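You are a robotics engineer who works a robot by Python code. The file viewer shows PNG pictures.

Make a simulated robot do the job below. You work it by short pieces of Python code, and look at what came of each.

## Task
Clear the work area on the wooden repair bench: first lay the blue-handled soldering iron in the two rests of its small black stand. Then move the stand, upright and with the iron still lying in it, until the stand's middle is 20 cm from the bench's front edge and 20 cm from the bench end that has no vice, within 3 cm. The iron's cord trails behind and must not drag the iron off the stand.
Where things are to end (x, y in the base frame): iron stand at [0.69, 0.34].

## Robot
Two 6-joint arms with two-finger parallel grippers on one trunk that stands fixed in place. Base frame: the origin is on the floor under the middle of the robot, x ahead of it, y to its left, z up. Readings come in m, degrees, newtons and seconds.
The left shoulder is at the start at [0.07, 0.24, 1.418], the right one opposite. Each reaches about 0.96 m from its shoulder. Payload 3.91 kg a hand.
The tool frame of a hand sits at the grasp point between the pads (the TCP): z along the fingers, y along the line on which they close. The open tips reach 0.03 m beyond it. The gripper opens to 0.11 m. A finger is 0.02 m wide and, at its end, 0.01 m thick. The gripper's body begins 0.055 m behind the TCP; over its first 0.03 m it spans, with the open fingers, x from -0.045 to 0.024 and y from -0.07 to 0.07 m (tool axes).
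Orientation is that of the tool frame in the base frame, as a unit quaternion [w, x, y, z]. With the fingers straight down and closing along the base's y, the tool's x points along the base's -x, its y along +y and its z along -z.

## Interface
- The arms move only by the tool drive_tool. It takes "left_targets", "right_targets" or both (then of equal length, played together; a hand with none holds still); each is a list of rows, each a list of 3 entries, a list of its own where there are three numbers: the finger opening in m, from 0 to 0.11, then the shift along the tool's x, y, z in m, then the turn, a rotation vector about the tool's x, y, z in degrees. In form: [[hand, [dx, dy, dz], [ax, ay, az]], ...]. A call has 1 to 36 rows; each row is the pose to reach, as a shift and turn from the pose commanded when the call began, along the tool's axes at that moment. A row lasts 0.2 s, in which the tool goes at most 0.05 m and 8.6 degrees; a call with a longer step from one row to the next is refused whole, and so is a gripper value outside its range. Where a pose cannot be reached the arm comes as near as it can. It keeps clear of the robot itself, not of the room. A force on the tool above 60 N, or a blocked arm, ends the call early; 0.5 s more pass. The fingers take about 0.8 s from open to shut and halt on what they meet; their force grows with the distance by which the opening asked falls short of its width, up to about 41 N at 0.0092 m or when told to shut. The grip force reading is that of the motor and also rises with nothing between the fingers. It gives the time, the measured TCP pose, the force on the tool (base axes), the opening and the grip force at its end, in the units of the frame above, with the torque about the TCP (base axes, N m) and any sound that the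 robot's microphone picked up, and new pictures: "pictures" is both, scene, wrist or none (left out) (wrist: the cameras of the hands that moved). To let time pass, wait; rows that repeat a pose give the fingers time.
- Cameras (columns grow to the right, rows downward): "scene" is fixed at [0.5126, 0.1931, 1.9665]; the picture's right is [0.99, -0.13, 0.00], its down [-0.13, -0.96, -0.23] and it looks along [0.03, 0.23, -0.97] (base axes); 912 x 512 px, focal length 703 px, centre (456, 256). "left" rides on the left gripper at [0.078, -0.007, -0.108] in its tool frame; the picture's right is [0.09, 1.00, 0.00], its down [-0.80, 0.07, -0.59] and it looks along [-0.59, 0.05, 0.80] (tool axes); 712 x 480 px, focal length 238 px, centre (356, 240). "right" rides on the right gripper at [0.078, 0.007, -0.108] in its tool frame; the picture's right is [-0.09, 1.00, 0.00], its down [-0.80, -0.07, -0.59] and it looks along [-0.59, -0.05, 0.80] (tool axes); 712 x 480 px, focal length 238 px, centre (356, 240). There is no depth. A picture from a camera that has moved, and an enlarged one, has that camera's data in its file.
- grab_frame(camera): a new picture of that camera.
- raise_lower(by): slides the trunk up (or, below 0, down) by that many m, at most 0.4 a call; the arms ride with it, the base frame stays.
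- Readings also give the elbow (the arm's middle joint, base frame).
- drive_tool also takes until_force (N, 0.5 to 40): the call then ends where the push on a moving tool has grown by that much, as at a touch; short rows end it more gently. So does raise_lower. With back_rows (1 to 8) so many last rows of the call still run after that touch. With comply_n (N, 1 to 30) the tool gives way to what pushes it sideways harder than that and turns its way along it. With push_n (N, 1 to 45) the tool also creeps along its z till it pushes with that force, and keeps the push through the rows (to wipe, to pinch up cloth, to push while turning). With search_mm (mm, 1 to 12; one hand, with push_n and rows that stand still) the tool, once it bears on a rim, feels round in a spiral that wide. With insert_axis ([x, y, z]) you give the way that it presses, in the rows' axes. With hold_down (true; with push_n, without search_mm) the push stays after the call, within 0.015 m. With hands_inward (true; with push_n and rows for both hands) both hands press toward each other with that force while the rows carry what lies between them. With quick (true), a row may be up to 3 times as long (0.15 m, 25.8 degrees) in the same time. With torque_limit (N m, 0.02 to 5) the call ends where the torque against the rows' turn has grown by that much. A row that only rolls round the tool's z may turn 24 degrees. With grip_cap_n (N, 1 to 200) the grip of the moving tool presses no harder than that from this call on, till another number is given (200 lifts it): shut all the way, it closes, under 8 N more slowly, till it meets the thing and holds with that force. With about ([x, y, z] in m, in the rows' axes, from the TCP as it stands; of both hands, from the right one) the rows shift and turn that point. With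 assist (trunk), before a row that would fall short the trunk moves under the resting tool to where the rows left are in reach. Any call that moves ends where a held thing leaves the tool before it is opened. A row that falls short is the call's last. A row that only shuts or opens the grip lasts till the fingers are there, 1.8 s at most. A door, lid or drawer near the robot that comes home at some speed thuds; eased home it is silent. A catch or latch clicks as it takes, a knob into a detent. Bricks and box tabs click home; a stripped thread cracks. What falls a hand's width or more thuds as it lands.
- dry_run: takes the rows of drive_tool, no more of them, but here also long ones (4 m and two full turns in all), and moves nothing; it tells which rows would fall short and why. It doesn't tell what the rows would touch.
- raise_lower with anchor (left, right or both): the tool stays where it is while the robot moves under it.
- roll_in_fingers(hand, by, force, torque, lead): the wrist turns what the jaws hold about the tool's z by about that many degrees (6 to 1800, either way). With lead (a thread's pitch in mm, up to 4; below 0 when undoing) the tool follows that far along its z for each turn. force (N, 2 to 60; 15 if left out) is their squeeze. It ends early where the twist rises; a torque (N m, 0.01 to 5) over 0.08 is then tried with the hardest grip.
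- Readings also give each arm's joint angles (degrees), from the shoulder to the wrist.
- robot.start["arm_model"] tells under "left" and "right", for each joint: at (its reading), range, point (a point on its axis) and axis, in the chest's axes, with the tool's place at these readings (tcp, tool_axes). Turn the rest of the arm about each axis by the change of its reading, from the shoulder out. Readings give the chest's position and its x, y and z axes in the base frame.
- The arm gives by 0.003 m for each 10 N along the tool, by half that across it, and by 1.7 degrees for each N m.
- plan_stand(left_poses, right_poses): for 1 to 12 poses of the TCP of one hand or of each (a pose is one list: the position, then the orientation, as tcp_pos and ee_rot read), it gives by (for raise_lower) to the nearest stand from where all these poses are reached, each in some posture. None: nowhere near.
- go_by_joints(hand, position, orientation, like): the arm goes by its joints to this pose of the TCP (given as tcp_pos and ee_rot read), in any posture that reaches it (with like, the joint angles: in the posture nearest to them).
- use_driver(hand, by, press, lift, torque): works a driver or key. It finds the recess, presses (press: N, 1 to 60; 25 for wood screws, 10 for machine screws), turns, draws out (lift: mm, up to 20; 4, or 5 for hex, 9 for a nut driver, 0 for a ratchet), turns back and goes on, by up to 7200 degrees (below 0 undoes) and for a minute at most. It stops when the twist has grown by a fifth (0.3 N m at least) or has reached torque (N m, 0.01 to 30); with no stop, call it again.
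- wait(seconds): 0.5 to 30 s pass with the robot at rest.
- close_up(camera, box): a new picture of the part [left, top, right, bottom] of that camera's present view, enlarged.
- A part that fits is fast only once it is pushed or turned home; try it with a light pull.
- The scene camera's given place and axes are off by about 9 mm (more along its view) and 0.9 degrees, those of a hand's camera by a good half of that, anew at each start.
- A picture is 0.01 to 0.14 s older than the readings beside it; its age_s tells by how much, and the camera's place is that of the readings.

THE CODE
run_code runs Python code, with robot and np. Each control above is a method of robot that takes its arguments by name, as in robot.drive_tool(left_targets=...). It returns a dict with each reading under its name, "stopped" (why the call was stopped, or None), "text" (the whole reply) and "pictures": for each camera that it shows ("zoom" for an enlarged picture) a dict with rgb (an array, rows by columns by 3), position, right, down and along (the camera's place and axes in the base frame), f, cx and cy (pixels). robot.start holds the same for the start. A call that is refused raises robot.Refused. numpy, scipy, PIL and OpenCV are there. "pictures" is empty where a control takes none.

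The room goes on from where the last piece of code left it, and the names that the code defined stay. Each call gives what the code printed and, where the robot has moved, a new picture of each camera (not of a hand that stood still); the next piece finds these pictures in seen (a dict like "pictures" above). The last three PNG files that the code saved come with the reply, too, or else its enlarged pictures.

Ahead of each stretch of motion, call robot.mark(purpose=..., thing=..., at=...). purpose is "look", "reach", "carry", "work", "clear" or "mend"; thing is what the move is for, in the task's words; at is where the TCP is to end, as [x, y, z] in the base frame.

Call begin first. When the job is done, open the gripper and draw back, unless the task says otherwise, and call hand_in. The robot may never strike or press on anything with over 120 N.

Request:
begin()

```text
The code runs in /workdir/runs/start0.
time_s: 0.0
left_tcp_pos: [0.4417, 0.5127, 1.1787]
left_ee_rot: [0.0, 0.0, 1.0, 0.0]
left_ft_force: [1.5, 0.3, 0.7]
left_moment: [0.0, 0.01, 0.0]
left_opening: 0.1098
left_gripper_force: 0.1
left_joint angles: [-21.8, 108.9, 0.0, 113.3, 98.2, -62.5, 25.0]
left_elbow: [0.1385, 0.6284, 1.533]
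right_tcp_pos: [0.7238, -0.2397, 1.1014]
right_ee_rot: [-0.001, 0.0, 1.0, 0.0]
right_ft_force: [0.1, -1.0, -0.4]
right_moment: [-0.03, -0.03, 0.0]
right_opening: 0.1098
right_gripper_force: 0.0
right_joint angles: [47.8, 0.1, 0.0, 67.8, 0.1, -115.5, 0.0]
right_elbow: [0.3881, -0.241, 1.1573]
trunk travel left (down, up): [-0.913, 0.027]
chest position: [0.0042, 0.0023, 1.416]
chest axes: [[1.0, 0.0, -0.0031], [0.0, 1.0, -0.0014], [0.0031, 0.0014, 1.0]]
at 0 s; pictures: scene, right, left
```

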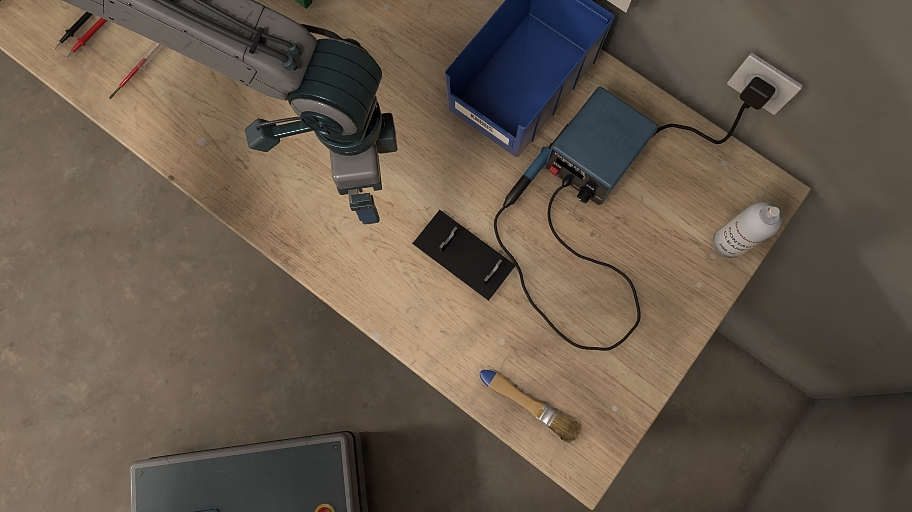

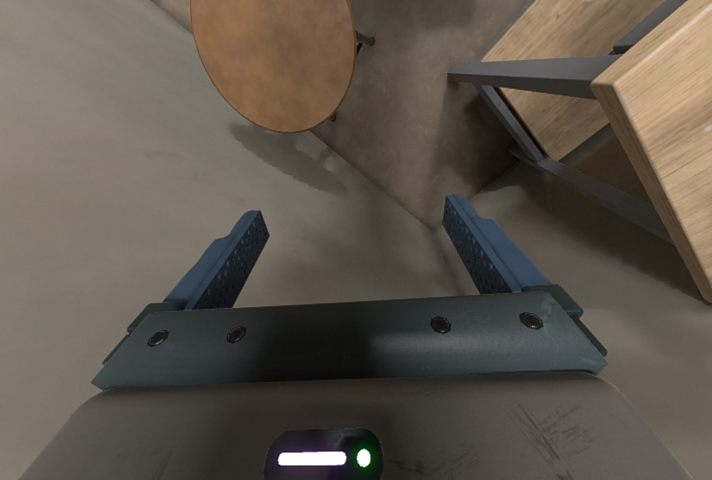

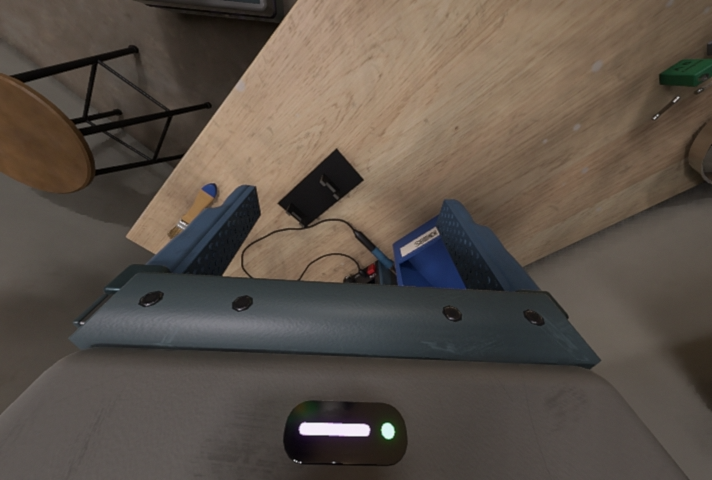

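```python
import numpy as np
from PIL import Image
s=robot.start
print(s.keys())
for k,v in s['pictures'].items():
    print(k,{a:(b if a!='rgb' else b.shape) for a,b in v.items()})
print(s['arm_model'])
z1=robot.close_up(camera='scene',box=[480,110,640,230])
z2=robot.close_up(camera='scene',box=[400,195,540,310])
z3=robot.close_up(camera='left',box=[260,130,440,300])
for i,z in enumerate([z1,z2,z3]):
    p=z['pictures']['zoom']; print({a:(b if a!='rgb' else b.shape) for a,b in p.items()})
```

```text
dict_keys(['stopped', 'text', 'time_s', 'left_tcp_pos', 'left_ee_rot', 'left_ft_force', 'left_moment', 'left_opening', 'left_gripper_force', 'left_joint angles', 'left_elbow', 'right_tcp_pos', 'right_ee_rot', 'right_ft_force', 'right_moment', 'right_opening', 'right_gripper_force', 'right_joint angles', 'right_elbow', 'trunk travel left (down, up)', 'chest position', 'chest axes', 'pictures', 'arm_model'])
scene {'position': array([0.5126, 0.1931, 1.9665]), 'right': array([ 0.9916, -0.1296,  0.    ]), 'down': array([-0.1261, -0.9649, -0.2304]), 'along': array([ 0.0299,  0.2285, -0.9731]), 'f': 703.4, 'cx': 456.0, 'cy': 256.0, 'age_s': 0.094, 'rgb': (512, 912, 3)}
right {'position': array([ 0.6472, -0.2321,  1.211 ]), 'right': array([ 0.0883,  0.9961, -0.0013]), 'down': array([ 0.8014, -0.0703,  0.5938]), 'along': array([ 0.5914, -0.0536, -0.8046]), 'f': 238.1, 'cx': 356.0, 'cy': 240.0, 'age_s': 0.096, 'rgb': (480, 712, 3)}
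left {'position': array([0.3641, 0.505 , 1.2858]), 'right': array([-8.600e-02,  9.963e-01, -7.000e-04]), 'down': array([0.8023, 0.0696, 0.5927]), 'along': array([ 0.5906,  0.0504, -0.8054]), 'f': 238.1, 'cx': 356.0, 'cy': 240.0, 'age_s': 0.083, 'rgb': (480, 712, 3)}
{'left': {'at': [-21.77, 108.87, 0.0, 113.32, 98.25, -62.55, 24.98], 'range': [[-66.0, 170.0], [-23.0, 147.0], [0.0, 0.0], [2.0, 144.0], [-164.0, 164.0], [-115.0, 115.0], [-172.0, 172.0]], 'point': [[0.0656, 0.1638, 0.0011], [0.0656, 0.238, 0.0012], [0.0802, 0.3543, 0.0384], [0.133, 0.6258, 0.1177], [0.2355, 0.6001, 0.0676], [0.433, 0.5085, -0.0443], [0.4333, 0.5086, -0.0993]], 'axis': [[0.0, -1.0, -0.0014], [0.9299, 0.0005, -0.3679], [0.0, 0.0, 0.0], [-0.3482, 0.3246, -0.8794], [-0.8068, 0.3739, 0.4574], [-0.4225, -0.9064, -0.0042], [-0.0054, -0.0021, 1.0]], 'slides': [False, False, False, False, False, False, False], 'tcp': [0.434, 0.5089, -0.2343], 'tool_axes': [[-1.0, 0.0001, -0.0054], [0.0001, 1.0, 0.0021], [0.0054, 0.0021, -1.0]]}, 'right': {'at': [47.81, 0.06, 0.0, 67.8, 0.07, -115.49, 0.02], 'range': [[-66.0, 170.0], [-23.0, 147.0], [0.0, 0.0], [2.0, 144.0], [-164.0, 164.0], [-115.0, 115.0], [-172.0, 172.0]], 'point': [[0.0656, -0.1678, 0.0007], [0.0656, -0.242, 0.0005], [0.157, -0.242, -0.0818], [0.3836, -0.2421, -0.259], [0.4961, -0.2422, -0.2269], [0.7165, -0.2424, -0.1204], [0.7168, -0.2423, -0.1754]], 'axis': [[0.0, -1.0, -0.0014], [-0.6693, 0.0011, -0.743], [0.0, 0.0, 0.0], [-0.0007, -1.0, -0.0008], [0.9004, -0.001, 0.4351], [-0.0002, -1.0, -0.0019], [0.0052, 0.0019, -1.0]], 'slides': [False, False, False, False, False, False, False], 'tcp': [0.7175, -0.2421, -0.3104], 'tool_axes': [[-1.0, 0.0005, -0.0052], [0.0005, 1.0, 0.0019], [0.0052, 0.0019, -1.0]]}}
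{'position': array([0.5126, 0.1931, 1.9665]), 'right': array([ 0.9916, -0.1296,  0.    ]), 'down': array([-0.1261, -0.9649, -0.2304]), 'along': array([ 0.0299,  0.2285, -0.9731]), 'f': 3001.0, 'cx': 12.3, 'cy': 622.9, 'age_s': 0.094, 'rgb': (512, 912, 3)}
{'position': array([0.5126, 0.1931, 1.9665]), 'right': array([ 0.9916, -0.1296,  0.    ]), 'down': array([-0.1261, -0.9649, -0.2304]), 'along': array([ 0.0299,  0.2285, -0.9731]), 'f': 3131.5, 'cx': 393.7, 'cy': 271.6, 'age_s': 0.094, 'rgb': (512, 912, 3)}
{'position': array([0.3641, 0.505 , 1.2858]), 'right': array([-8.600e-02,  9.963e-01, -7.000e-04]), 'down': array([0.8023, 0.0696, 0.5927]), 'along': array([ 0.5906,  0.0504, -0.8054]), 'f': 672.3, 'cx': 372.9, 'cy': 310.6, 'age_s': 0.083, 'rgb': (480, 712, 3)}
at 0 s; pictures: 002_zoom.png, 003_zoom.png, 004_zoom.png
```

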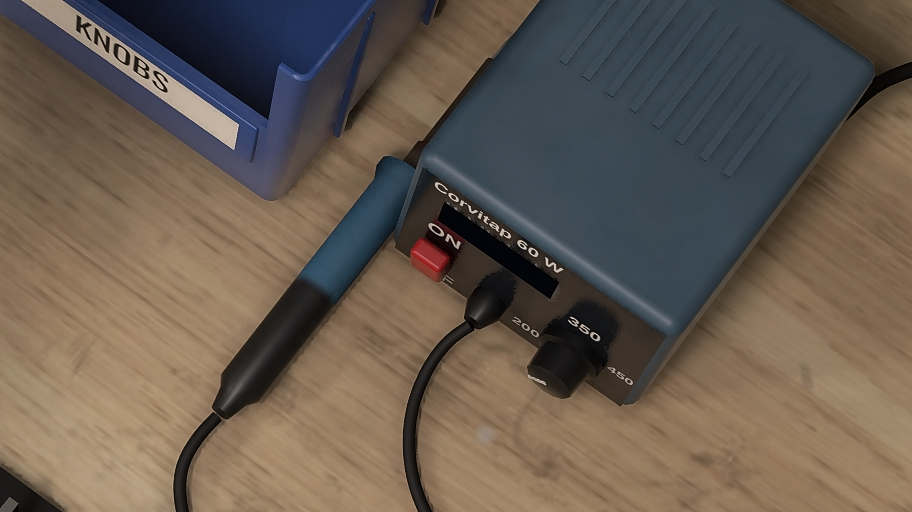

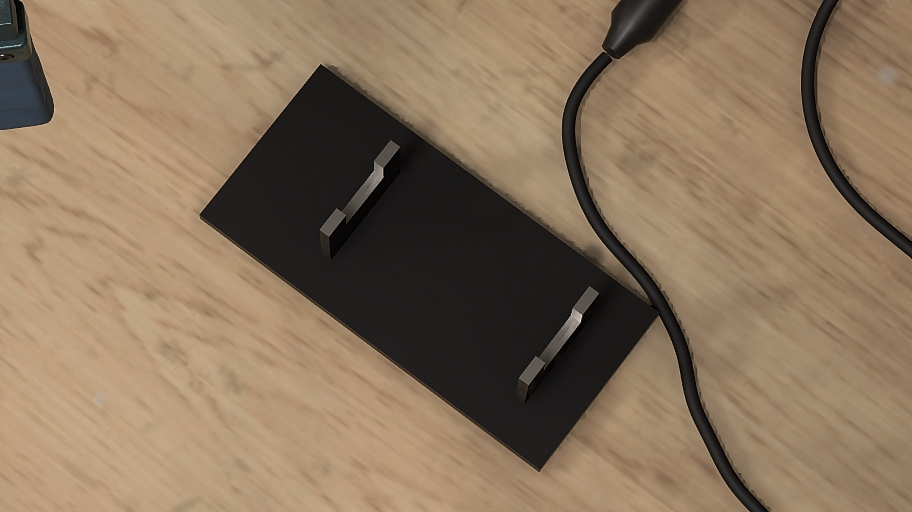

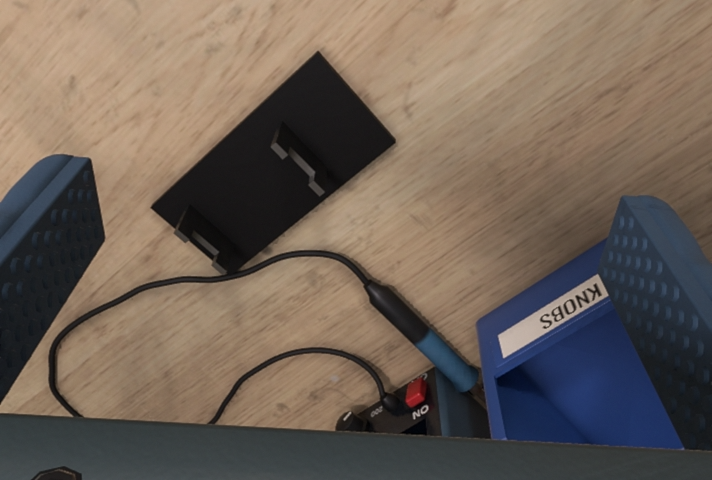

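```python
def ray(p,u,v):
    d=p['along']+p['right']*(u-p['cx'])/p['f']+p['down']*(v-p['cy'])/p['f']
    return np.array(p['position']),d/np.linalg.norm(d)
def tri(*obs):
    A=np.zeros((3,3));b=np.zeros(3);rs=[ray(*o) for o in obs]
    for o,d in rs:
        M=np.eye(3)-np.outer(d,d);A+=M;b+=M@o
    x=np.linalg.solve(A,b)
    return x,[round(float(np.linalg.norm(np.cross(x-o,d))),4) for o,d in rs]
def onz(p,u,v,z):
    o,d=ray(p,u,v);return o+d*(z-o[2])/d[2]
def proj(p,x):
    d=np.array(x)-p['position'];w=d@p['along']
    return np.array([p['cx']+p['f']*(d@p['right'])/w,p['cy']+p['f']*(d@p['down'])/w])
np.set_printoptions(precision=4,suppress=True)
Z1,Z2,Z3=[z['pictures']['zoom'] for z in (z1,z2,z3)]
S0=s['pictures']['scene'];L0=s['pictures']['left'];R0=s['pictures']['right']
for n,a,b in [('A',(321,65),(396,141)),('B',(200,215),(319,51)),('C',(540,470),(151,207)),('r1a',(388,154),(317,186)),('r1b',(333,222),(279,150)),('r2b',(531,370),(181,236)),('r2a',(586,300),(219,267))]:
    print(n,tri((Z2,*a),(Z3,*b)))
for n,a,b in [('ironrear',(220,412),(368,284)),('blueborder',(316,287),(423,338)),('red',(430,258),(415,393))]:
    print(n,tri((Z1,*a),(Z3,*b)))
print('corner',tri((S0,593,510),(L0,126,236)), tri((S0,593,510),(L0,126,236),(R0,607,83)))
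z4=robot.close_up(camera='scene',box=[520,80,620,180])
z5=robot.close_up(camera='left',box=[270,140,370,235])
z6=robot.close_up(camera='right',box=[500,0,712,320])
```

```text
A (array([0.5309, 0.5327, 0.8696]), [0.0018, 0.0018])
B (array([0.48  , 0.4817, 0.8672]), [0.0007, 0.0007])
C (array([0.5889, 0.3721, 0.8768]), [0.0015, 0.0015])
r1a (array([0.5494, 0.4853, 0.9066]), [0.0012, 0.0012])
r1b (array([0.527 , 0.4624, 0.909 ]), [0.0009, 0.0009])
r2b (array([0.588 , 0.4008, 0.9135]), [0.0013, 0.0013])
r2a (array([0.6104, 0.4233, 0.912 ]), [0.0014, 0.0014])
ironrear (array([0.6357, 0.5221, 0.8807]), [0.003, 0.003])
blueborder (array([0.6787, 0.5666, 0.8846]), [0.0041, 0.0041])
red (array([0.7198, 0.5654, 0.9026]), [0.0032, 0.0032])
corner (array([0.6968, 0.0434, 0.8744]), [0.0008, 0.0008]) (array([0.692 , 0.0491, 0.8839]), [0.0053, 0.0036, 0.0037])
at 0 s; pictures: 005_zoom.png, 006_zoom.png, 007_zoom.png
```

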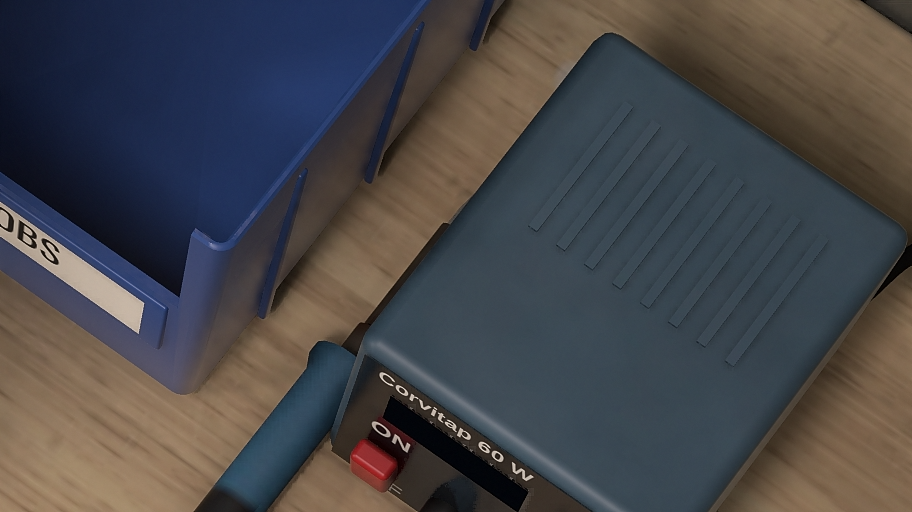

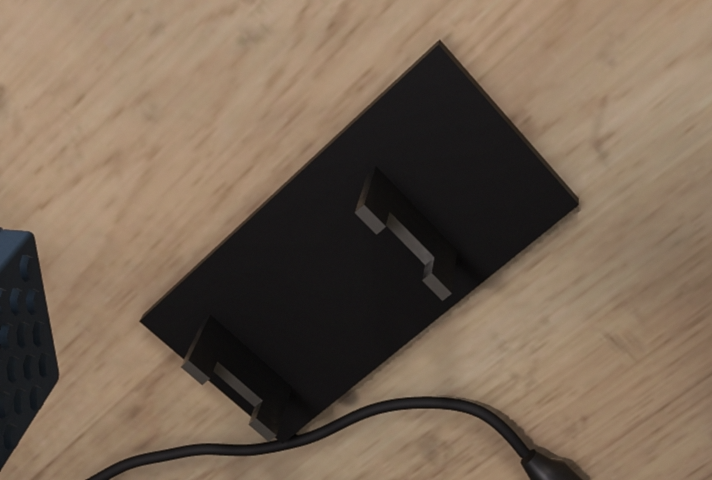

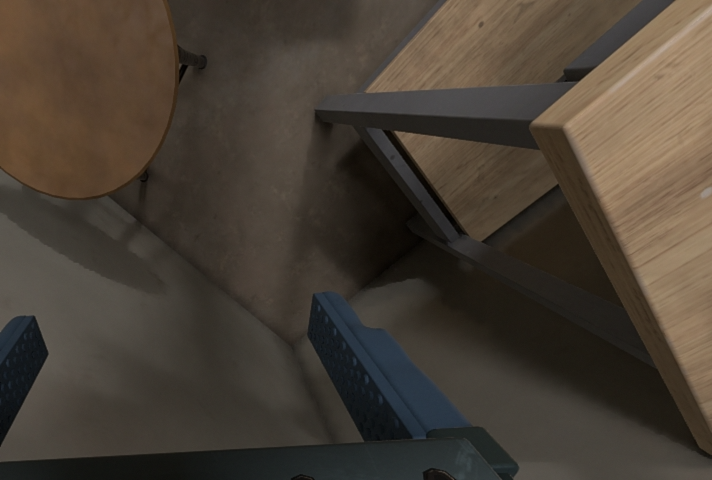

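```python
import cv2
zb=0.868
c0=onz(S0,593,510,zb);c1=onz(S0,810,188,zb);c2=onz(S0,0,50,zb)
print(c0,c1,c2)
U=(c0-c2);U/=np.linalg.norm(U);V=np.cross([0,0,1],U)
print(U,V,(c1-c0)/np.linalg.norm(c1-c0),np.degrees(np.arctan2(V[1],V[0])))
def uv(x): d=np.array([x[0]-c0[0],x[1]-c0[1],0]);return np.array([d@U,d@V])
def xy(u,v,z=None): 
    r=c0+u*U+v*V
    if z is not None:r[2]=z
    return r
print('goal',uv([0.69,0.34]),xy(-.2,.2))
def topview(p,z,u0=-0.75,u1=0.05,v0=-0.03,v1=0.65,sc=1300):
    us=np.arange(u0,u1,1/sc);vs=np.arange(v1,v0,-1/sc)
    UU,VV=np.meshgrid(us,vs)
    P=c0+UU[...,None]*U+VV[...,None]*V;P[...,2]=z
    d=P-p['position'];w=d@p['along']
    mx=(p['cx']+p['f']*(d@p['right'])/w).astype(np.float32);my=(p['cy']+p['f']*(d@p['down'])/w).astype(np.float32)
    im=cv2.remap(p['rgb'],mx-.5,my-.5,cv2.INTER_CUBIC)
    f=lambda u,v:(int((u-u0)*sc),int((v1-v)*sc))
    for u in np.arange(np.ceil(u0*10)/10,u1,0.1):
        cv2.line(im,f(u,v0),f(u,v1),(255,255,255),1);cv2.putText(im,'%.1f'%u,f(u,v0+.01),0,.5,(255,255,0),1)
    for v in np.arange(np.ceil(v0*10)/10,v1,0.1):
        cv2.line(im,f(u0,v),f(u1,v),(255,255,255),1);cv2.putText(im,'%.1f'%v,f(u0,v),0,.5,(255,255,0),1)
    g=uv([0.69,0.34]);cv2.rectangle(im,f(g[0]-.078,g[1]-.036),f(g[0]+.078,g[1]+.036),(0,255,0),1)
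    return im
Image.fromarray(topview(S0,zb)).save('top.png')
cord=[(504,207),(496,222),(500,243),(514,262),(523,283),(535,307),(555,329),(577,346),(600,349),(622,341),(638,320),(636,295),(625,275),(605,265),(578,254),(558,238),(549,215),(553,196),(563,184)]
cp=np.array([uv(onz(S0,*c,zb)) for c in cord]);print(cp,np.linalg.norm(np.diff(cp,axis=0),axis=1).sum())
for n,a in [('rear',(220,412)),('cylrear',(241,388)),('border',(316,287)),('flare',(393,187)),('front',(404,168))]:
    x=onz(Z1,*a,zb+.011);print(n,x,uv(x))
Z4=z4['pictures']['zoom']
for n,a in [('nut',(367,327)),('barrel end',(452,226))]:
    x=onz(Z4,*a,zb+.011);print(n,x,uv(x))
print(np.linalg.norm(onz(Z1,298,275,zb+.011)-onz(Z1,335,303,zb+.011)))
z7=robot.close_up(camera='scene',box=[430,215,515,295])
p=z7['pictures']['zoom']
Image.fromarray((255*(p['rgb']/255.)**0.5).astype(np.uint8)).save('st.png')
p=z5['pictures']['zoom']
Image.fromarray((255*(p['rgb']/255.)**0.5).astype(np.uint8)).resize((1424,960),Image.BICUBIC).save('st2.png')
```

```text
[0.6972 0.0421 0.868 ] [1.1378 0.4895 0.868 ] [-0.1861  0.9149  0.868 ]
[ 0.7113 -0.7029  0.    ] [ 0.7029  0.7113 -0.    ] [0.7017 0.7125 0.    ] 45.341094107353655
goal [-0.2145  0.2068] [0.6955 0.325  0.868 ]
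[[-0.382   0.2977]
 [-0.3773  0.2693]
 [-0.3512  0.2449]
 [-0.3148  0.2332]
 [-0.2832  0.2141]
 [-0.2454  0.1944]
 [-0.2001  0.185 ]
 [-0.1575  0.1841]
 [-0.1263  0.2019]
 [-0.106   0.2329]
 [-0.1045  0.2755]
 [-0.1292  0.3067]
 [-0.1612  0.323 ]
 [-0.1959  0.3172]
 [-0.2407  0.306 ]
 [-0.2816  0.3082]
 [-0.3156  0.331 ]
 [-0.3293  0.3614]
 [-0.3282  0.3882]] 0.6858795888674301
rear [0.6346 0.5197 0.879 ] [-0.3801  0.2957]
cylrear [0.6439 0.528  0.879 ] [-0.3794  0.3082]
border [0.6783 0.5643 0.879 ] [-0.3805  0.3582]
flare [0.714  0.6007 0.879 ] [-0.3807  0.4092]
front [0.7194 0.6079 0.879 ] [-0.3818  0.4181]
nut [0.7289 0.6165 0.879 ] [-0.3811  0.4308]
barrel end [0.7619 0.6475 0.879 ] [-0.3795  0.4761]
0.0179064638868297
at 0 s; pictures: top.png, st.png, st2.png
```

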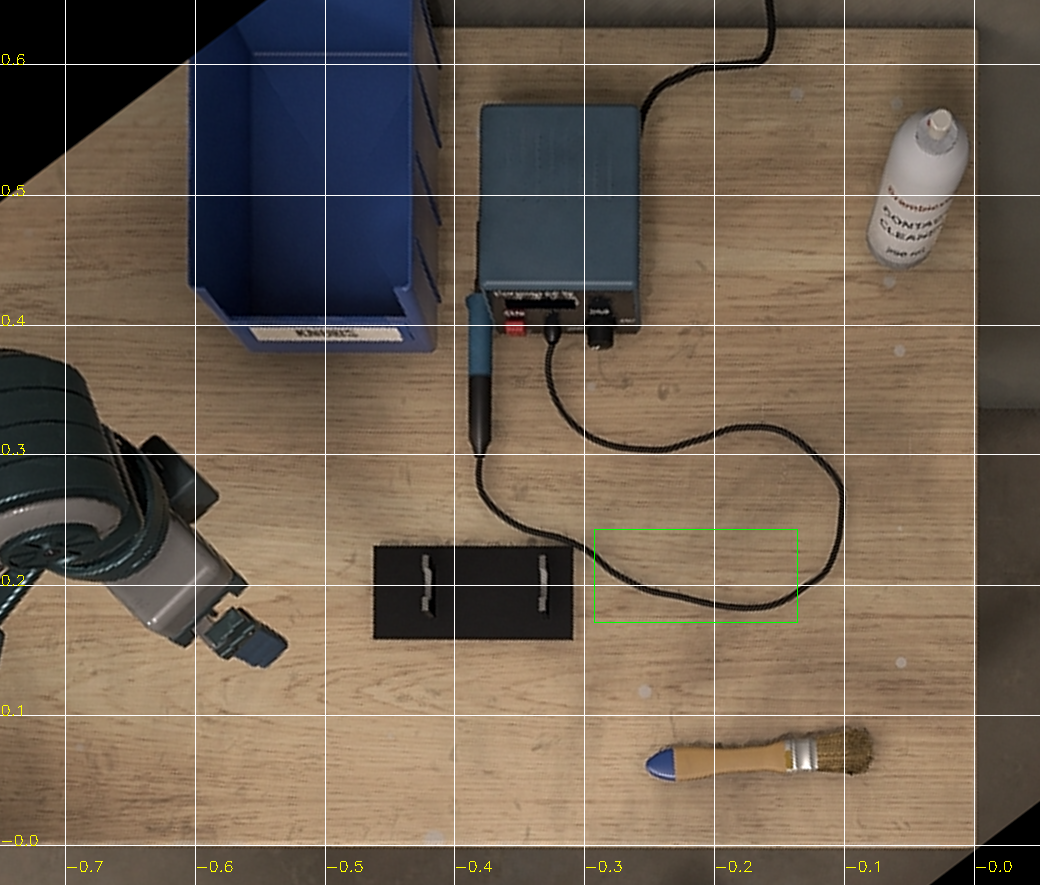

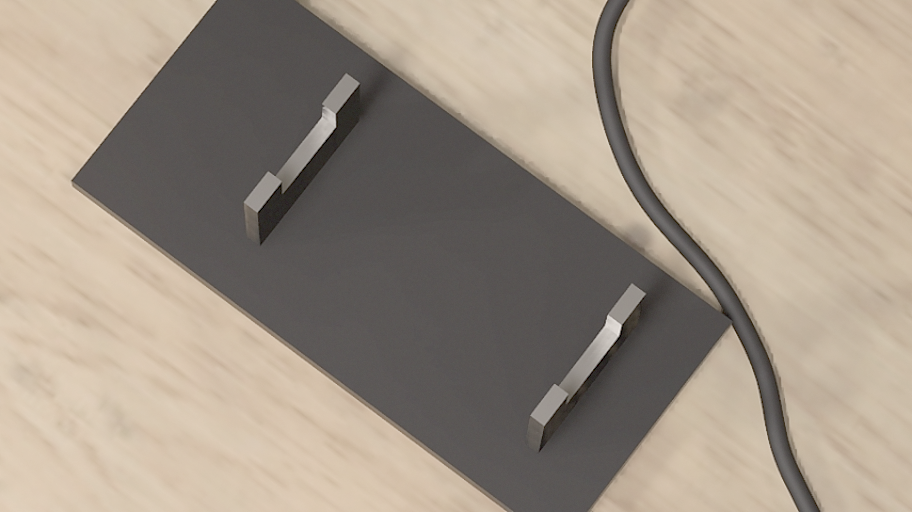

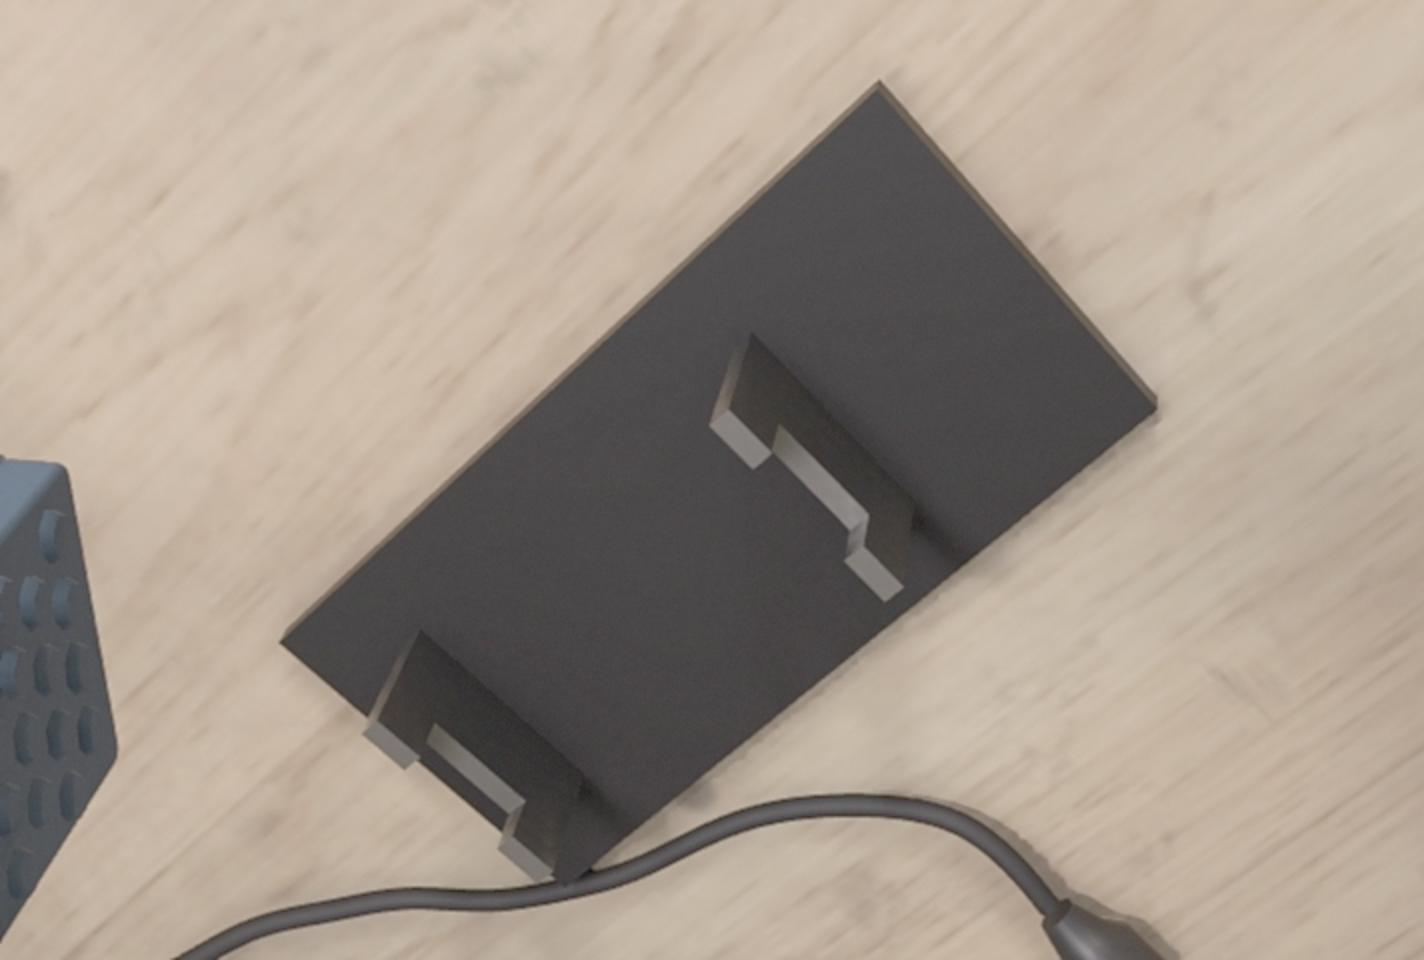

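```python
from scipy.spatial.transform import Rotation as Rot, Slerp
from scipy.interpolate import CubicSpline, PchipInterpolator
def hgt(p,bot,top,z):
    b=onz(p,*bot,z);o,d=ray(p,*top)
    t=((b-o)[:2]@d[:2])/(d[:2]@d[:2]);x=o+t*d
    return uv(b),x[2]-z,np.linalg.norm((x-b)[:2])
print('station R',hgt(Z1,(627,406),(673,333),zb))
print('station L',hgt(Z1,(394,246),(424,157),zb))
print('bin',hgt(Z1,(272,200),(303,77),zb))
def q2R(q): return Rot.from_quat([q[1],q[2],q[3],q[0]])
def R2q(R): q=R.as_quat();return [q[3],q[0],q[1],q[2]]
def ori(head,tilt=0):
    h=np.radians(head);t=np.radians(tilt)
    f=np.array([np.cos(h),np.sin(h),0]);z=f*np.sin(t)+np.array([0,0,-1])*np.cos(t)
    y=np.array([-np.sin(h),np.cos(h),0]);x=np.cross(y,z)
    return Rot.from_matrix(np.c_[x,y,z])
last=dict(s)
def pose(h='left'): return np.array(last[h+'_tcp_pos']),q2R(last[h+'_ee_rot'])
def rows_for(wps,n,op0,h='left',ease=True):
    # wps: list of (pos,Rot,opening); smooth path through them
    p0,R0_=pose(h)
    P=[p0]+[np.array(w[0]) for w in wps];Rs=[R0_]+[w[1] for w in wps];O=[op0]+[w[2] for w in wps]
    d=[0]
    for i in range(1,len(P)):
        d.append(d[-1]+max(np.linalg.norm(P[i]-P[i-1]),(Rs[i-1].inv()*Rs[i]).magnitude()*0.2,1e-4))
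    d=np.array(d)/d[-1]
    ps=PchipInterpolator(d,np.array(P));rv=PchipInterpolator(d,np.array([(R0_.inv()*R).as_rotvec() for R in Rs]))
    sl=Slerp(d,Rot.concatenate(Rs))
    t=np.arange(1,n+1)/n
    if ease:t=0.25*t+0.75*(0.5-0.5*np.cos(np.pi*t))
    t=np.clip(t,0,1)
    return [[float(np.interp(a,d,O)),R0_.inv().apply(ps(a)-p0).tolist(),(R0_.inv()*sl(a)).as_rotvec(degrees=True).tolist()] for a in t]
def show(r,h='left'):
    print('stopped',r['stopped'],'t',r['time_s'],'pos',r[h+'_tcp_pos'],'uv',uv(r[h+'_tcp_pos']),'F',r[h+'_ft_force'],'M',r[h+'_moment'],'open',r[h+'_opening'],'grip',r[h+'_gripper_force'],'J',r[h+'_joint angles'])
def drive(rows,h='left',**k):
    global last
    r=robot.drive_tool(**{h+'_targets':rows},**k);last=r;show(r,h);return r
Rg=ori(45.3,14)
tip=xy(-0.380,0.347,zb+0.004)
zt=Rg.apply([0,0,1])
pg=tip-0.03*zt;pre=pg-0.10*zt
print(pg,pre)
rows=rows_for([(pre,Rg,0.05)],12,0.11)
print(robot.dry_run(left_targets=rows)['text'])
Rp=ori(135.3,14);pp=xy(-0.36,0.195,zb+0.06)
print(robot.plan_stand(left_poses=[list(pg)+R2q(Rg),list(pp)+R2q(Rp),list(xy(-0.24,0.2,zb+0.04))+R2q(ori(135.3,0)),list(xy(-0.415,0.2,zb+0.04))+R2q(ori(135.3,0))])['text'])
print(robot.dry_run(left_targets=rows_for([(pre,Rg,0.05),(pg,Rg,.05),(pre,Rg,.05),(pp,Rp,.05),(xy(-0.415,0.2,zb+0.04),ori(135.3),.05),(xy(-0.24,0.2,zb+0.04),ori(135.3),.05)],36,.11,ease=False))['text'])
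```

```text
station R (array([-0.2589,  0.3951]), np.float64(0.08495834681419978), np.float64(0.0007001732759508236))
station L (array([-0.3677,  0.3939]), np.float64(0.0900926924480635), np.float64(0.00041974439635866475))
bin (array([-0.4165,  0.3807]), np.float64(0.11798160780235478), np.float64(0.0009593857845769893))
[0.6657 0.5509 0.9011] [0.6487 0.5337 0.9981]
left hand would fall short: row 9, 10, 11, 12 (row 9: joint 1, 2 at its end (1 is at the shoulder); short by 0.012 m and 2.0 degrees; another posture of the arm reaches the last pose; with assist the robot looks for a place from which the rows are in reach)
by: 0.0
left hand would fall short: row 8, 9, 10, 11, 12, 13, 14, 15, 16, 17, 18, 19, 20, 21, 22, 23, 24, 25, 26, 27, 28, 29, 30, 31, 32, 33, 34, 35, 36 (row 8: joint 1, 2 at its end (1 is at the shoulder); short by 0.022 m and 4.0 degrees; another posture of the arm reaches the last pose; with assist the robot looks for a place from which the rows are in reach)
at 0 s; pictures: scene
```

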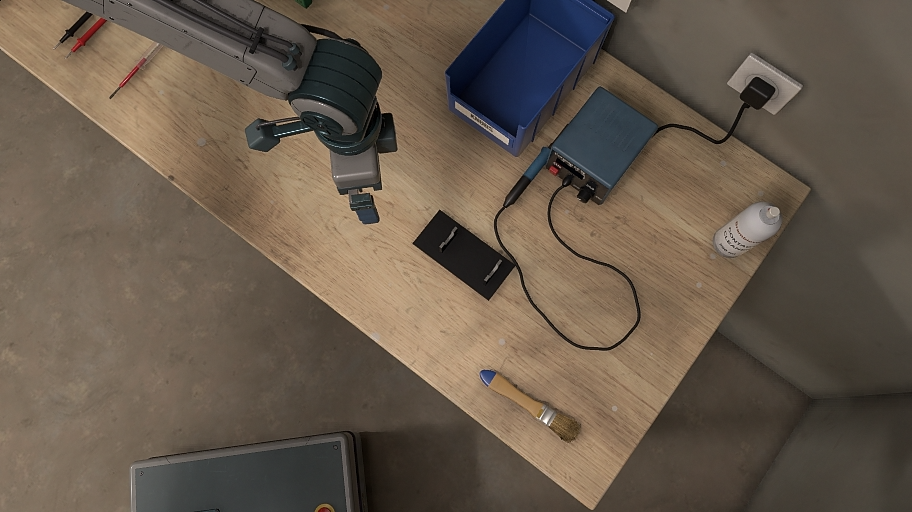

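```python
from scipy.optimize import least_squares
AM=s['arm_model'];CP=np.array(s['chest position']);CA=np.array(s['chest axes']).T
def fk(q,h='left',dz=0,full=False):
    m=AM[h];R=np.eye(3);t=np.zeros(3);pts=[]
    for i in range(7):
        a=np.array(m['axis'][i]);p=np.array(m['point'][i]);pts.append(R@p+t)
        if np.linalg.norm(a)<.5:continue
        Ri=Rot.from_rotvec(a/np.linalg.norm(a)*np.radians(q[i]-m['at'][i])).as_matrix()
        t=R@(p-Ri@p)+t;R=R@Ri
    W=lambda x:CP+CA@x+[0,0,dz]
    out=(W(R@np.array(m['tcp'])+t),Rot.from_matrix(CA@R@np.array(m['tool_axes']).T))
    return out+([W(p) for p in pts],) if full else out
idx=[0,1,3,4,5,6]
def ik(p,R,q0,h='left',dz=0):
    rg=np.array(AM[h]['range'])[idx]
    def f(x):
        q=np.zeros(7);q[idx]=x;a,b=fk(q,h,dz);return np.r_[a-p,0.2*(R.inv()*b).as_rotvec()]
    r=least_squares(f,np.clip(np.array(q0,float)[idx],rg[:,0]+.01,rg[:,1]-.01),bounds=(rg[:,0],rg[:,1]),max_nfev=60,gtol=1e-12)
    q=np.zeros(7);q[idx]=r.x;return q,np.linalg.norm(r.fun)
print(fk(AM['left']['at'])[0])
keys=[(pre,Rg),(pg,Rg),(pre,Rg),(pp+[0,0,.05],Rp),(pp,Rp),(xy(-0.415,0.2,zb+0.04),ori(135.3)),(xy(-0.24,0.2,zb+0.04),ori(135.3)),(xy(-0.24,0.2,zb+0.2),ori(135.3))]
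rng=np.random.default_rng(0)
for dz in [0,-0.1,-0.2]:
    sols=[]
    rg=np.array(AM['left']['range'])
    for k in range(25):
        q,e=ik(pre,Rg,rng.uniform(rg[:,0],rg[:,1]),dz=dz)
        if e<1e-3 and not any(np.abs(q-x).max()<3 for x in sols):sols.append(q)
    print('dz',dz)
    for q in sols:
        print(' sol')
        for p,R in keys:
            q,e=ik(p,R,q,dz=dz);print('   ',q.round(0),round(e,4),fk(q,dz=dz,full=True)[2][3].round(2))
    q=np.array(AM['left']['at']);p0,R0_=pose();sl=Slerp([0,1],Rot.concatenate([R0_,Rg]))
    for a in np.linspace(0.1,1,10):
        q,e=ik(p0+a*(pre-p0),sl(a),q,dz=dz*a)
    print(' cont',q.round(0),e)
```

```text
[0.4375 0.5109 1.1796]
dz 0
 sol
    [  30.   29.    0.   71. -163.   92. -145.] 0.0 [0.27 0.44 1.12]
    [  33.   26.    0.   52. -164.   76. -150.] 0.0053 [0.29 0.42 1.12]
    [  30.   29.    0.   71. -163.   92. -145.] 0.0 [0.27 0.44 1.12]
    [  25.   22.    0.   81. -164.  114.  -50.] 0.0226 [0.25 0.4  1.08]
    [  24.   21.    0.   75. -164.  107.  -51.] 0.0269 [0.24 0.39 1.08]
    [  15.   29.    0.   80. -152.   97.  -50.] 0.0 [0.18 0.44 1.07]
    [  33.   13.    0.   61. -164.   94.  -51.] 0.0189 [0.3  0.33 1.09]
    [  38.   14.    0.   78. -164.  115.  -47.] 0.0119 [0.33 0.34 1.12]
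 sol
    [ 30.  29.   0.  71.  17. -92.  35.] 0.0 [0.27 0.44 1.12]
    [ 33.  25.   0.  52.  14. -76.  31.] 0.0 [0.29 0.42 1.12]
    [ 30.  29.   0.  71.  17. -92.  35.] 0.0 [0.27 0.44 1.12]
    [  26.   19.    0.   79.    6. -115.  128.] 0.0015 [0.26 0.37 1.08]
    [  25.   18.    0.   74.    5. -108.  128.] 0.0 [0.25 0.36 1.07]
    [ 15.  29.   0.  80.  28. -96. 130.] 0.0 [0.18 0.44 1.07]
    [ 33.  11.   0.  60.   9. -94. 130.] 0.0 [0.31 0.32 1.09]
    [  38.   13.    0.   77.   11. -115.  132.] 0.0042 [0.33 0.33 1.12]
 cont [-66. 146.   0.  85. 122. -15.  66.] 0.05878106292976814
dz -0.1
 sol
    [  35.   32.    0.   79. -161.  105. -144.] 0.0 [0.29 0.45 1.04]
    [  34.   29.    0.   66. -164.   90. -147.] 0.0 [0.29 0.44 1.03]
    [  35.   32.    0.   79. -161.  105. -144.] 0.0 [0.29 0.45 1.04]
    [  26.   25.    0.   92. -164.  115.  -49.] 0.0512 [0.25 0.41 0.99]
    [  26.   24.    0.   86. -164.  115.  -49.] 0.0304 [0.25 0.4  0.99]
    [  18.   34.    0.   90. -146.  109.  -44.] 0.0 [0.2  0.47 1.  ]
    [  35.   14.    0.   73. -164.  108.  -48.] 0.0142 [0.32 0.34 1.  ]
    [  41.   16.    0.   85. -163.  115.  -45.] 0.0497 [0.35 0.35 1.03]
 sol
    [  35.   32.    0.   79.   19. -104.   36.] 0.0 [0.29 0.46 1.04]
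    [ 34.  29.   0.  66.  16. -90.  33.] 0.0 [0.29 0.44 1.03]
    [  35.   32.    0.   79.   19. -104.   36.] 0.0 [0.29 0.46 1.04]
    [  26.   25.    0.   92.   16. -115.  131.] 0.0511 [0.25 0.41 0.99]
    [  26.   21.    0.   86.   10. -115.  129.] 0.0275 [0.26 0.39 0.98]
    [  18.   34.    0.   90.   34. -109.  136.] 0.0 [0.2  0.47 1.  ]
    [  36.   12.    0.   72.   10. -108.  131.] 0.0 [0.32 0.33 1.  ]
    [  41.   16.    0.   85.   17. -115.  135.] 0.0496 [0.35 0.35 1.03]
 cont [-62. 147.   0.  80. 138. -25.  50.] 0.007737656185878279
dz -0.2
 sol
    [-50. 147.   0.  82. 136. -36.  51.] 0.0 [0.35 0.46 1.42]
    [-64. 147.   0.  75. 145. -28.  43.] 0.0086 [0.39 0.46 1.35]
    [-50. 147.   0.  82. 136. -36.  51.] 0.0 [0.35 0.46 1.42]
    [-46. 147.   0.  97. 139. -42. 144.] 0.0482 [0.33 0.46 1.44]
    [-52. 147.   0.  96. 139. -37. 144.] 0.0516 [0.35 0.46 1.41]
    [-53. 142.   0.  97. 136. -32. 143.] 0.0 [0.34 0.49 1.4 ]
    [-53. 147.   0.  98. 164. -17. 122.] 0.1118 [0.36 0.46 1.41]
    [-37. 147.   0.  97. 164. -34. 125.] 0.1018 [0.29 0.46 1.48]
 sol
    [ -50.  147.    0.   82.  -44.   36. -129.] 0.0 [0.35 0.46 1.42]
    [ -64.  147.    0.   75.  -35.   28. -137.] 0.0088 [0.39 0.46 1.35]
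    [ -50.  147.    0.   82.  -44.   36. -129.] 0.0 [0.35 0.46 1.42]
    [-46. 147.   0.  97. -41.  42. -36.] 0.0483 [0.33 0.46 1.44]
    [-52. 147.   0.  96. -41.  37. -36.] 0.0518 [0.35 0.46 1.41]
    [-53. 142.   0.  97. -44.  32. -37.] 0.0 [0.34 0.49 1.4 ]
    [-55. 147.   0.  94.   3.  21. -76.] 0.109 [0.36 0.46 1.4 ]
    [-38. 147.   0.  96. -12.  35. -58.] 0.1016 [0.3  0.46 1.48]
 cont [-50. 147.   0.  82. 136. -36.  51.] 8.288969270371656e-12
at 0 s; pictures: none, as the robot has not moved
```

```python
Rg=ori(45.3,12);zt=Rg.apply([0,0,1]);pg=tip-0.03*zt
for pre in [pg-0.12*zt, xy(-0.38,0.29,1.04)]:
    q1,e=ik(pre,Rg,[30,29,0,71,17,-92,35]);q0=np.array(AM['left']['at']);print(pre,q1)
    for a in np.linspace(0,1,11):
        p,R,pts=fk(q0+a*(q1-q0),full=True);print(round(a,1),p.round(3),uv(p).round(3),R.apply([0,0,1]).round(2),pts[3].round(2))
Rp=ori(135.3,12)
for z in [0.94,0.97,1.0,1.03]:
    print(z,ik(xy(-0.355,0.195,z),Rp,[25,18,0,74,5,-108,128]))
```

```text
[0.6489 0.5339 1.0187] [ 31.8965  29.399    0.      71.859   18.5797 -95.9924  34.8152]
0.0 [0.437 0.511 1.18 ] [-0.514  0.151] [ 0.  0. -1.] [0.14 0.63 1.53]
0.1 [0.459 0.552 1.181] [-0.528  0.195] [ 0.11  0.04 -0.99] [0.11 0.64 1.49]
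0.2 [0.475 0.59  1.177] [-0.543  0.234] [ 0.19  0.08 -0.98] [0.09 0.65 1.43]
0.3 [0.489 0.623 1.166] [-0.556  0.267] [ 0.25  0.12 -0.96] [0.09 0.65 1.38]
0.4 [0.503 0.646 1.148] [-0.563  0.293] [ 0.28  0.15 -0.95] [0.09 0.64 1.32]
0.5 [0.518 0.66  1.125] [-0.562  0.313] [ 0.29  0.17 -0.94] [0.1  0.62 1.27]
0.6 [0.536 0.661 1.098] [-0.55   0.327] [ 0.29  0.19 -0.94] [0.13 0.6  1.23]
0.7 [0.558 0.649 1.071] [-0.526  0.334] [ 0.26  0.19 -0.95] [0.16 0.57 1.19]
0.8 [0.585 0.624 1.047] [-0.489  0.335] [ 0.23  0.18 -0.96] [0.19 0.53 1.15]
0.9 [0.616 0.585 1.028] [-0.439  0.329] [ 0.19  0.16 -0.97] [0.23 0.49 1.13]
1.0 [0.649 0.534 1.019] [-0.38   0.316] [ 0.15  0.15 -0.98] [0.28 0.44 1.12]
[0.6307 0.5155 1.04  ] [  29.4293   30.0008    0.       79.6309   19.8873 -100.9663   37.6783]
0.0 [0.437 0.511 1.18 ] [-0.514  0.151] [ 0.  0. -1.] [0.14 0.63 1.53]
0.1 [0.454 0.547 1.179] [-0.528  0.188] [ 0.09  0.03 -1.  ] [0.11 0.64 1.49]
0.2 [0.468 0.58  1.173] [-0.541  0.221] [ 0.17  0.07 -0.98] [0.09 0.65 1.43]
0.3 [0.481 0.606 1.162] [-0.551  0.249] [ 0.22  0.11 -0.97] [0.09 0.65 1.38]
0.4 [0.494 0.625 1.145] [-0.555  0.272] [ 0.25  0.14 -0.96] [0.09 0.64 1.33]
0.5 [0.508 0.635 1.125] [-0.551  0.289] [ 0.26  0.16 -0.95] [0.1  0.62 1.27]
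0.6 [0.526 0.634 1.102] [-0.538  0.301] [ 0.26  0.17 -0.95] [0.12 0.6  1.23]
0.7 [0.547 0.622 1.08 ] [-0.514  0.307] [ 0.25  0.18 -0.95] [0.15 0.57 1.19]
0.8 [0.572 0.598 1.06 ] [-0.479  0.307] [ 0.22  0.17 -0.96] [0.18 0.53 1.15]
0.9 [0.601 0.562 1.046] [-0.434  0.302] [ 0.19  0.16 -0.97] [0.22 0.49 1.13]
1.0 [0.631 0.516 1.04 ] [-0.38  0.29] [ 0.15  0.15 -0.98] [0.26 0.45 1.12]
0.94 (array([  25.3579,   18.196 ,    0.    ,   75.3956,    7.1343, -109.0618,
        128.1565]), np.float64(6.595180480491537e-16))
0.97 (array([  26.2057,   18.9691,    0.    ,   78.781 ,    7.8722, -113.2718,
        128.2789]), np.float64(1.0231784353552531e-14))
1.0 (array([  26.5677,   20.0607,    0.    ,   82.2245,    9.2993, -115.    ,
        128.675 ]), np.float64(0.009155398427856572))
1.03 (array([  26.4783,   21.6222,    0.    ,   85.8924,   11.7333, -115.    ,
        129.5262]), np.float64(0.02426981990313683))
at 0 s; pictures: none, as the robot has not moved
```

```python
pre=xy(-0.38,0.30,1.035)
q1,e=ik(pre,Rg,[30,29,0,71,17,-92,35])
robot.mark(purpose='reach',thing='blue-handled soldering iron',at=pg.tolist())
r=robot.go_by_joints(hand='left',position=pre.tolist(),orientation=R2q(Rg),like=q1.tolist());last=r
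print(r['text'])
```

```text
time_s: 4.7
left_tcp_pos: [0.6369, 0.5222, 1.0363]
left_ee_rot: [0.096, -0.382, 0.918, 0.039]
left_ft_force: [-0.4, 0.1, 0.2]
left_moment: [0.03, -0.03, 0.01]
left_opening: 0.1098
left_gripper_force: 0.1
left_joint angles: [29.7, 30.4, 0.0, 78.3, 20.2, -99.8, 37.1]
left_elbow: [0.262, 0.4436, 1.1215]
right_tcp_pos: [0.724, -0.2395, 1.1012]
right_ee_rot: [-0.001, 0.0, 1.0, 0.0]
right_ft_force: [-0.7, -0.6, 0.3]
right_moment: [-0.02, -0.03, 0.02]
right_opening: 0.1098
right_gripper_force: 0.0
right_joint angles: [47.8, 0.0, 0.0, 67.9, -0.1, -115.5, 0.0]
right_elbow: [0.3881, -0.241, 1.1573]
trunk travel left (down, up): [-0.913, 0.027]
chest position: [0.0052, 0.0019, 1.4177]
chest axes: [[1.0, 0.0, -0.0036], [0.0, 1.0, -0.001], [0.0036, 0.001, 1.0]]
at 5 s; pictures: scene, left
```

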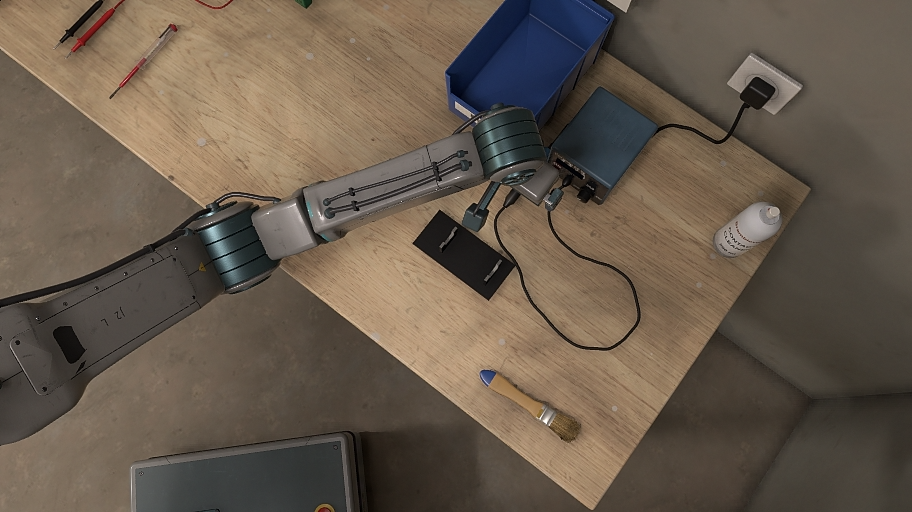

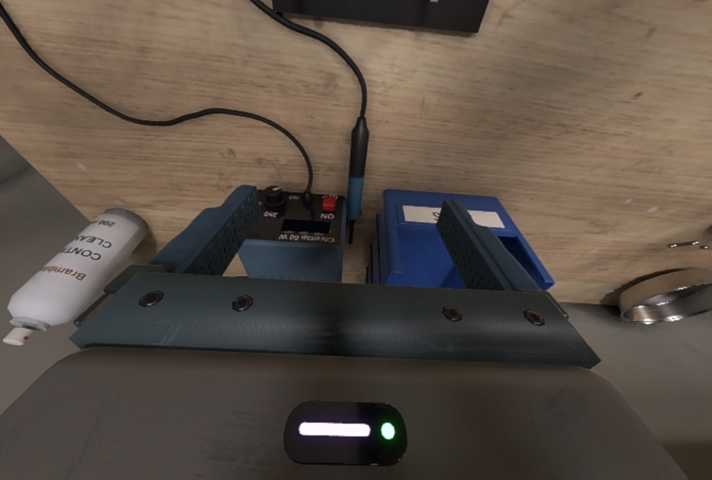

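```python
L1=seen['left'];S1=seen['scene'];r1=r
Z8=robot.close_up(camera='left',box=[280,100,440,270])['pictures']['zoom']
Z9=robot.close_up(camera='left',box=[190,170,310,250])['pictures']['zoom']
Z10=robot.close_up(camera='left',box=[400,185,520,265])['pictures']['zoom']
p1,R1=pose()
for sy in(-1,1):
    for sx in (1,-1):
        x=p1+R1.apply([0.01*sx,0.0549*sy,0.03]);print(sx,sy,proj(L1,x),proj(Z9 if sy<0 else Z10,x))
for v in [0.2957,0.3582,0.418,0.4761]:print(v,proj(Z8,xy(-0.3803,v,zb+.011)))
```

```text
1 -1 [268.3225 192.8525] [464.6901 138.2636]
-1 -1 [272.2476 220.2337] [487.9787 300.7224]
1 1 [441.4057 206.4989] [245.631  130.2308]
-1 1 [432.7505 231.9486] [194.2775 281.229 ]
0.2957 [352.6738  52.2213]
0.3582 [338.988 207.969]
0.418 [329.5688 315.1624]
0.4761 [322.6022 394.4444]
at 5 s; pictures: 015_zoom.png, 016_zoom.png, 017_zoom.png
```

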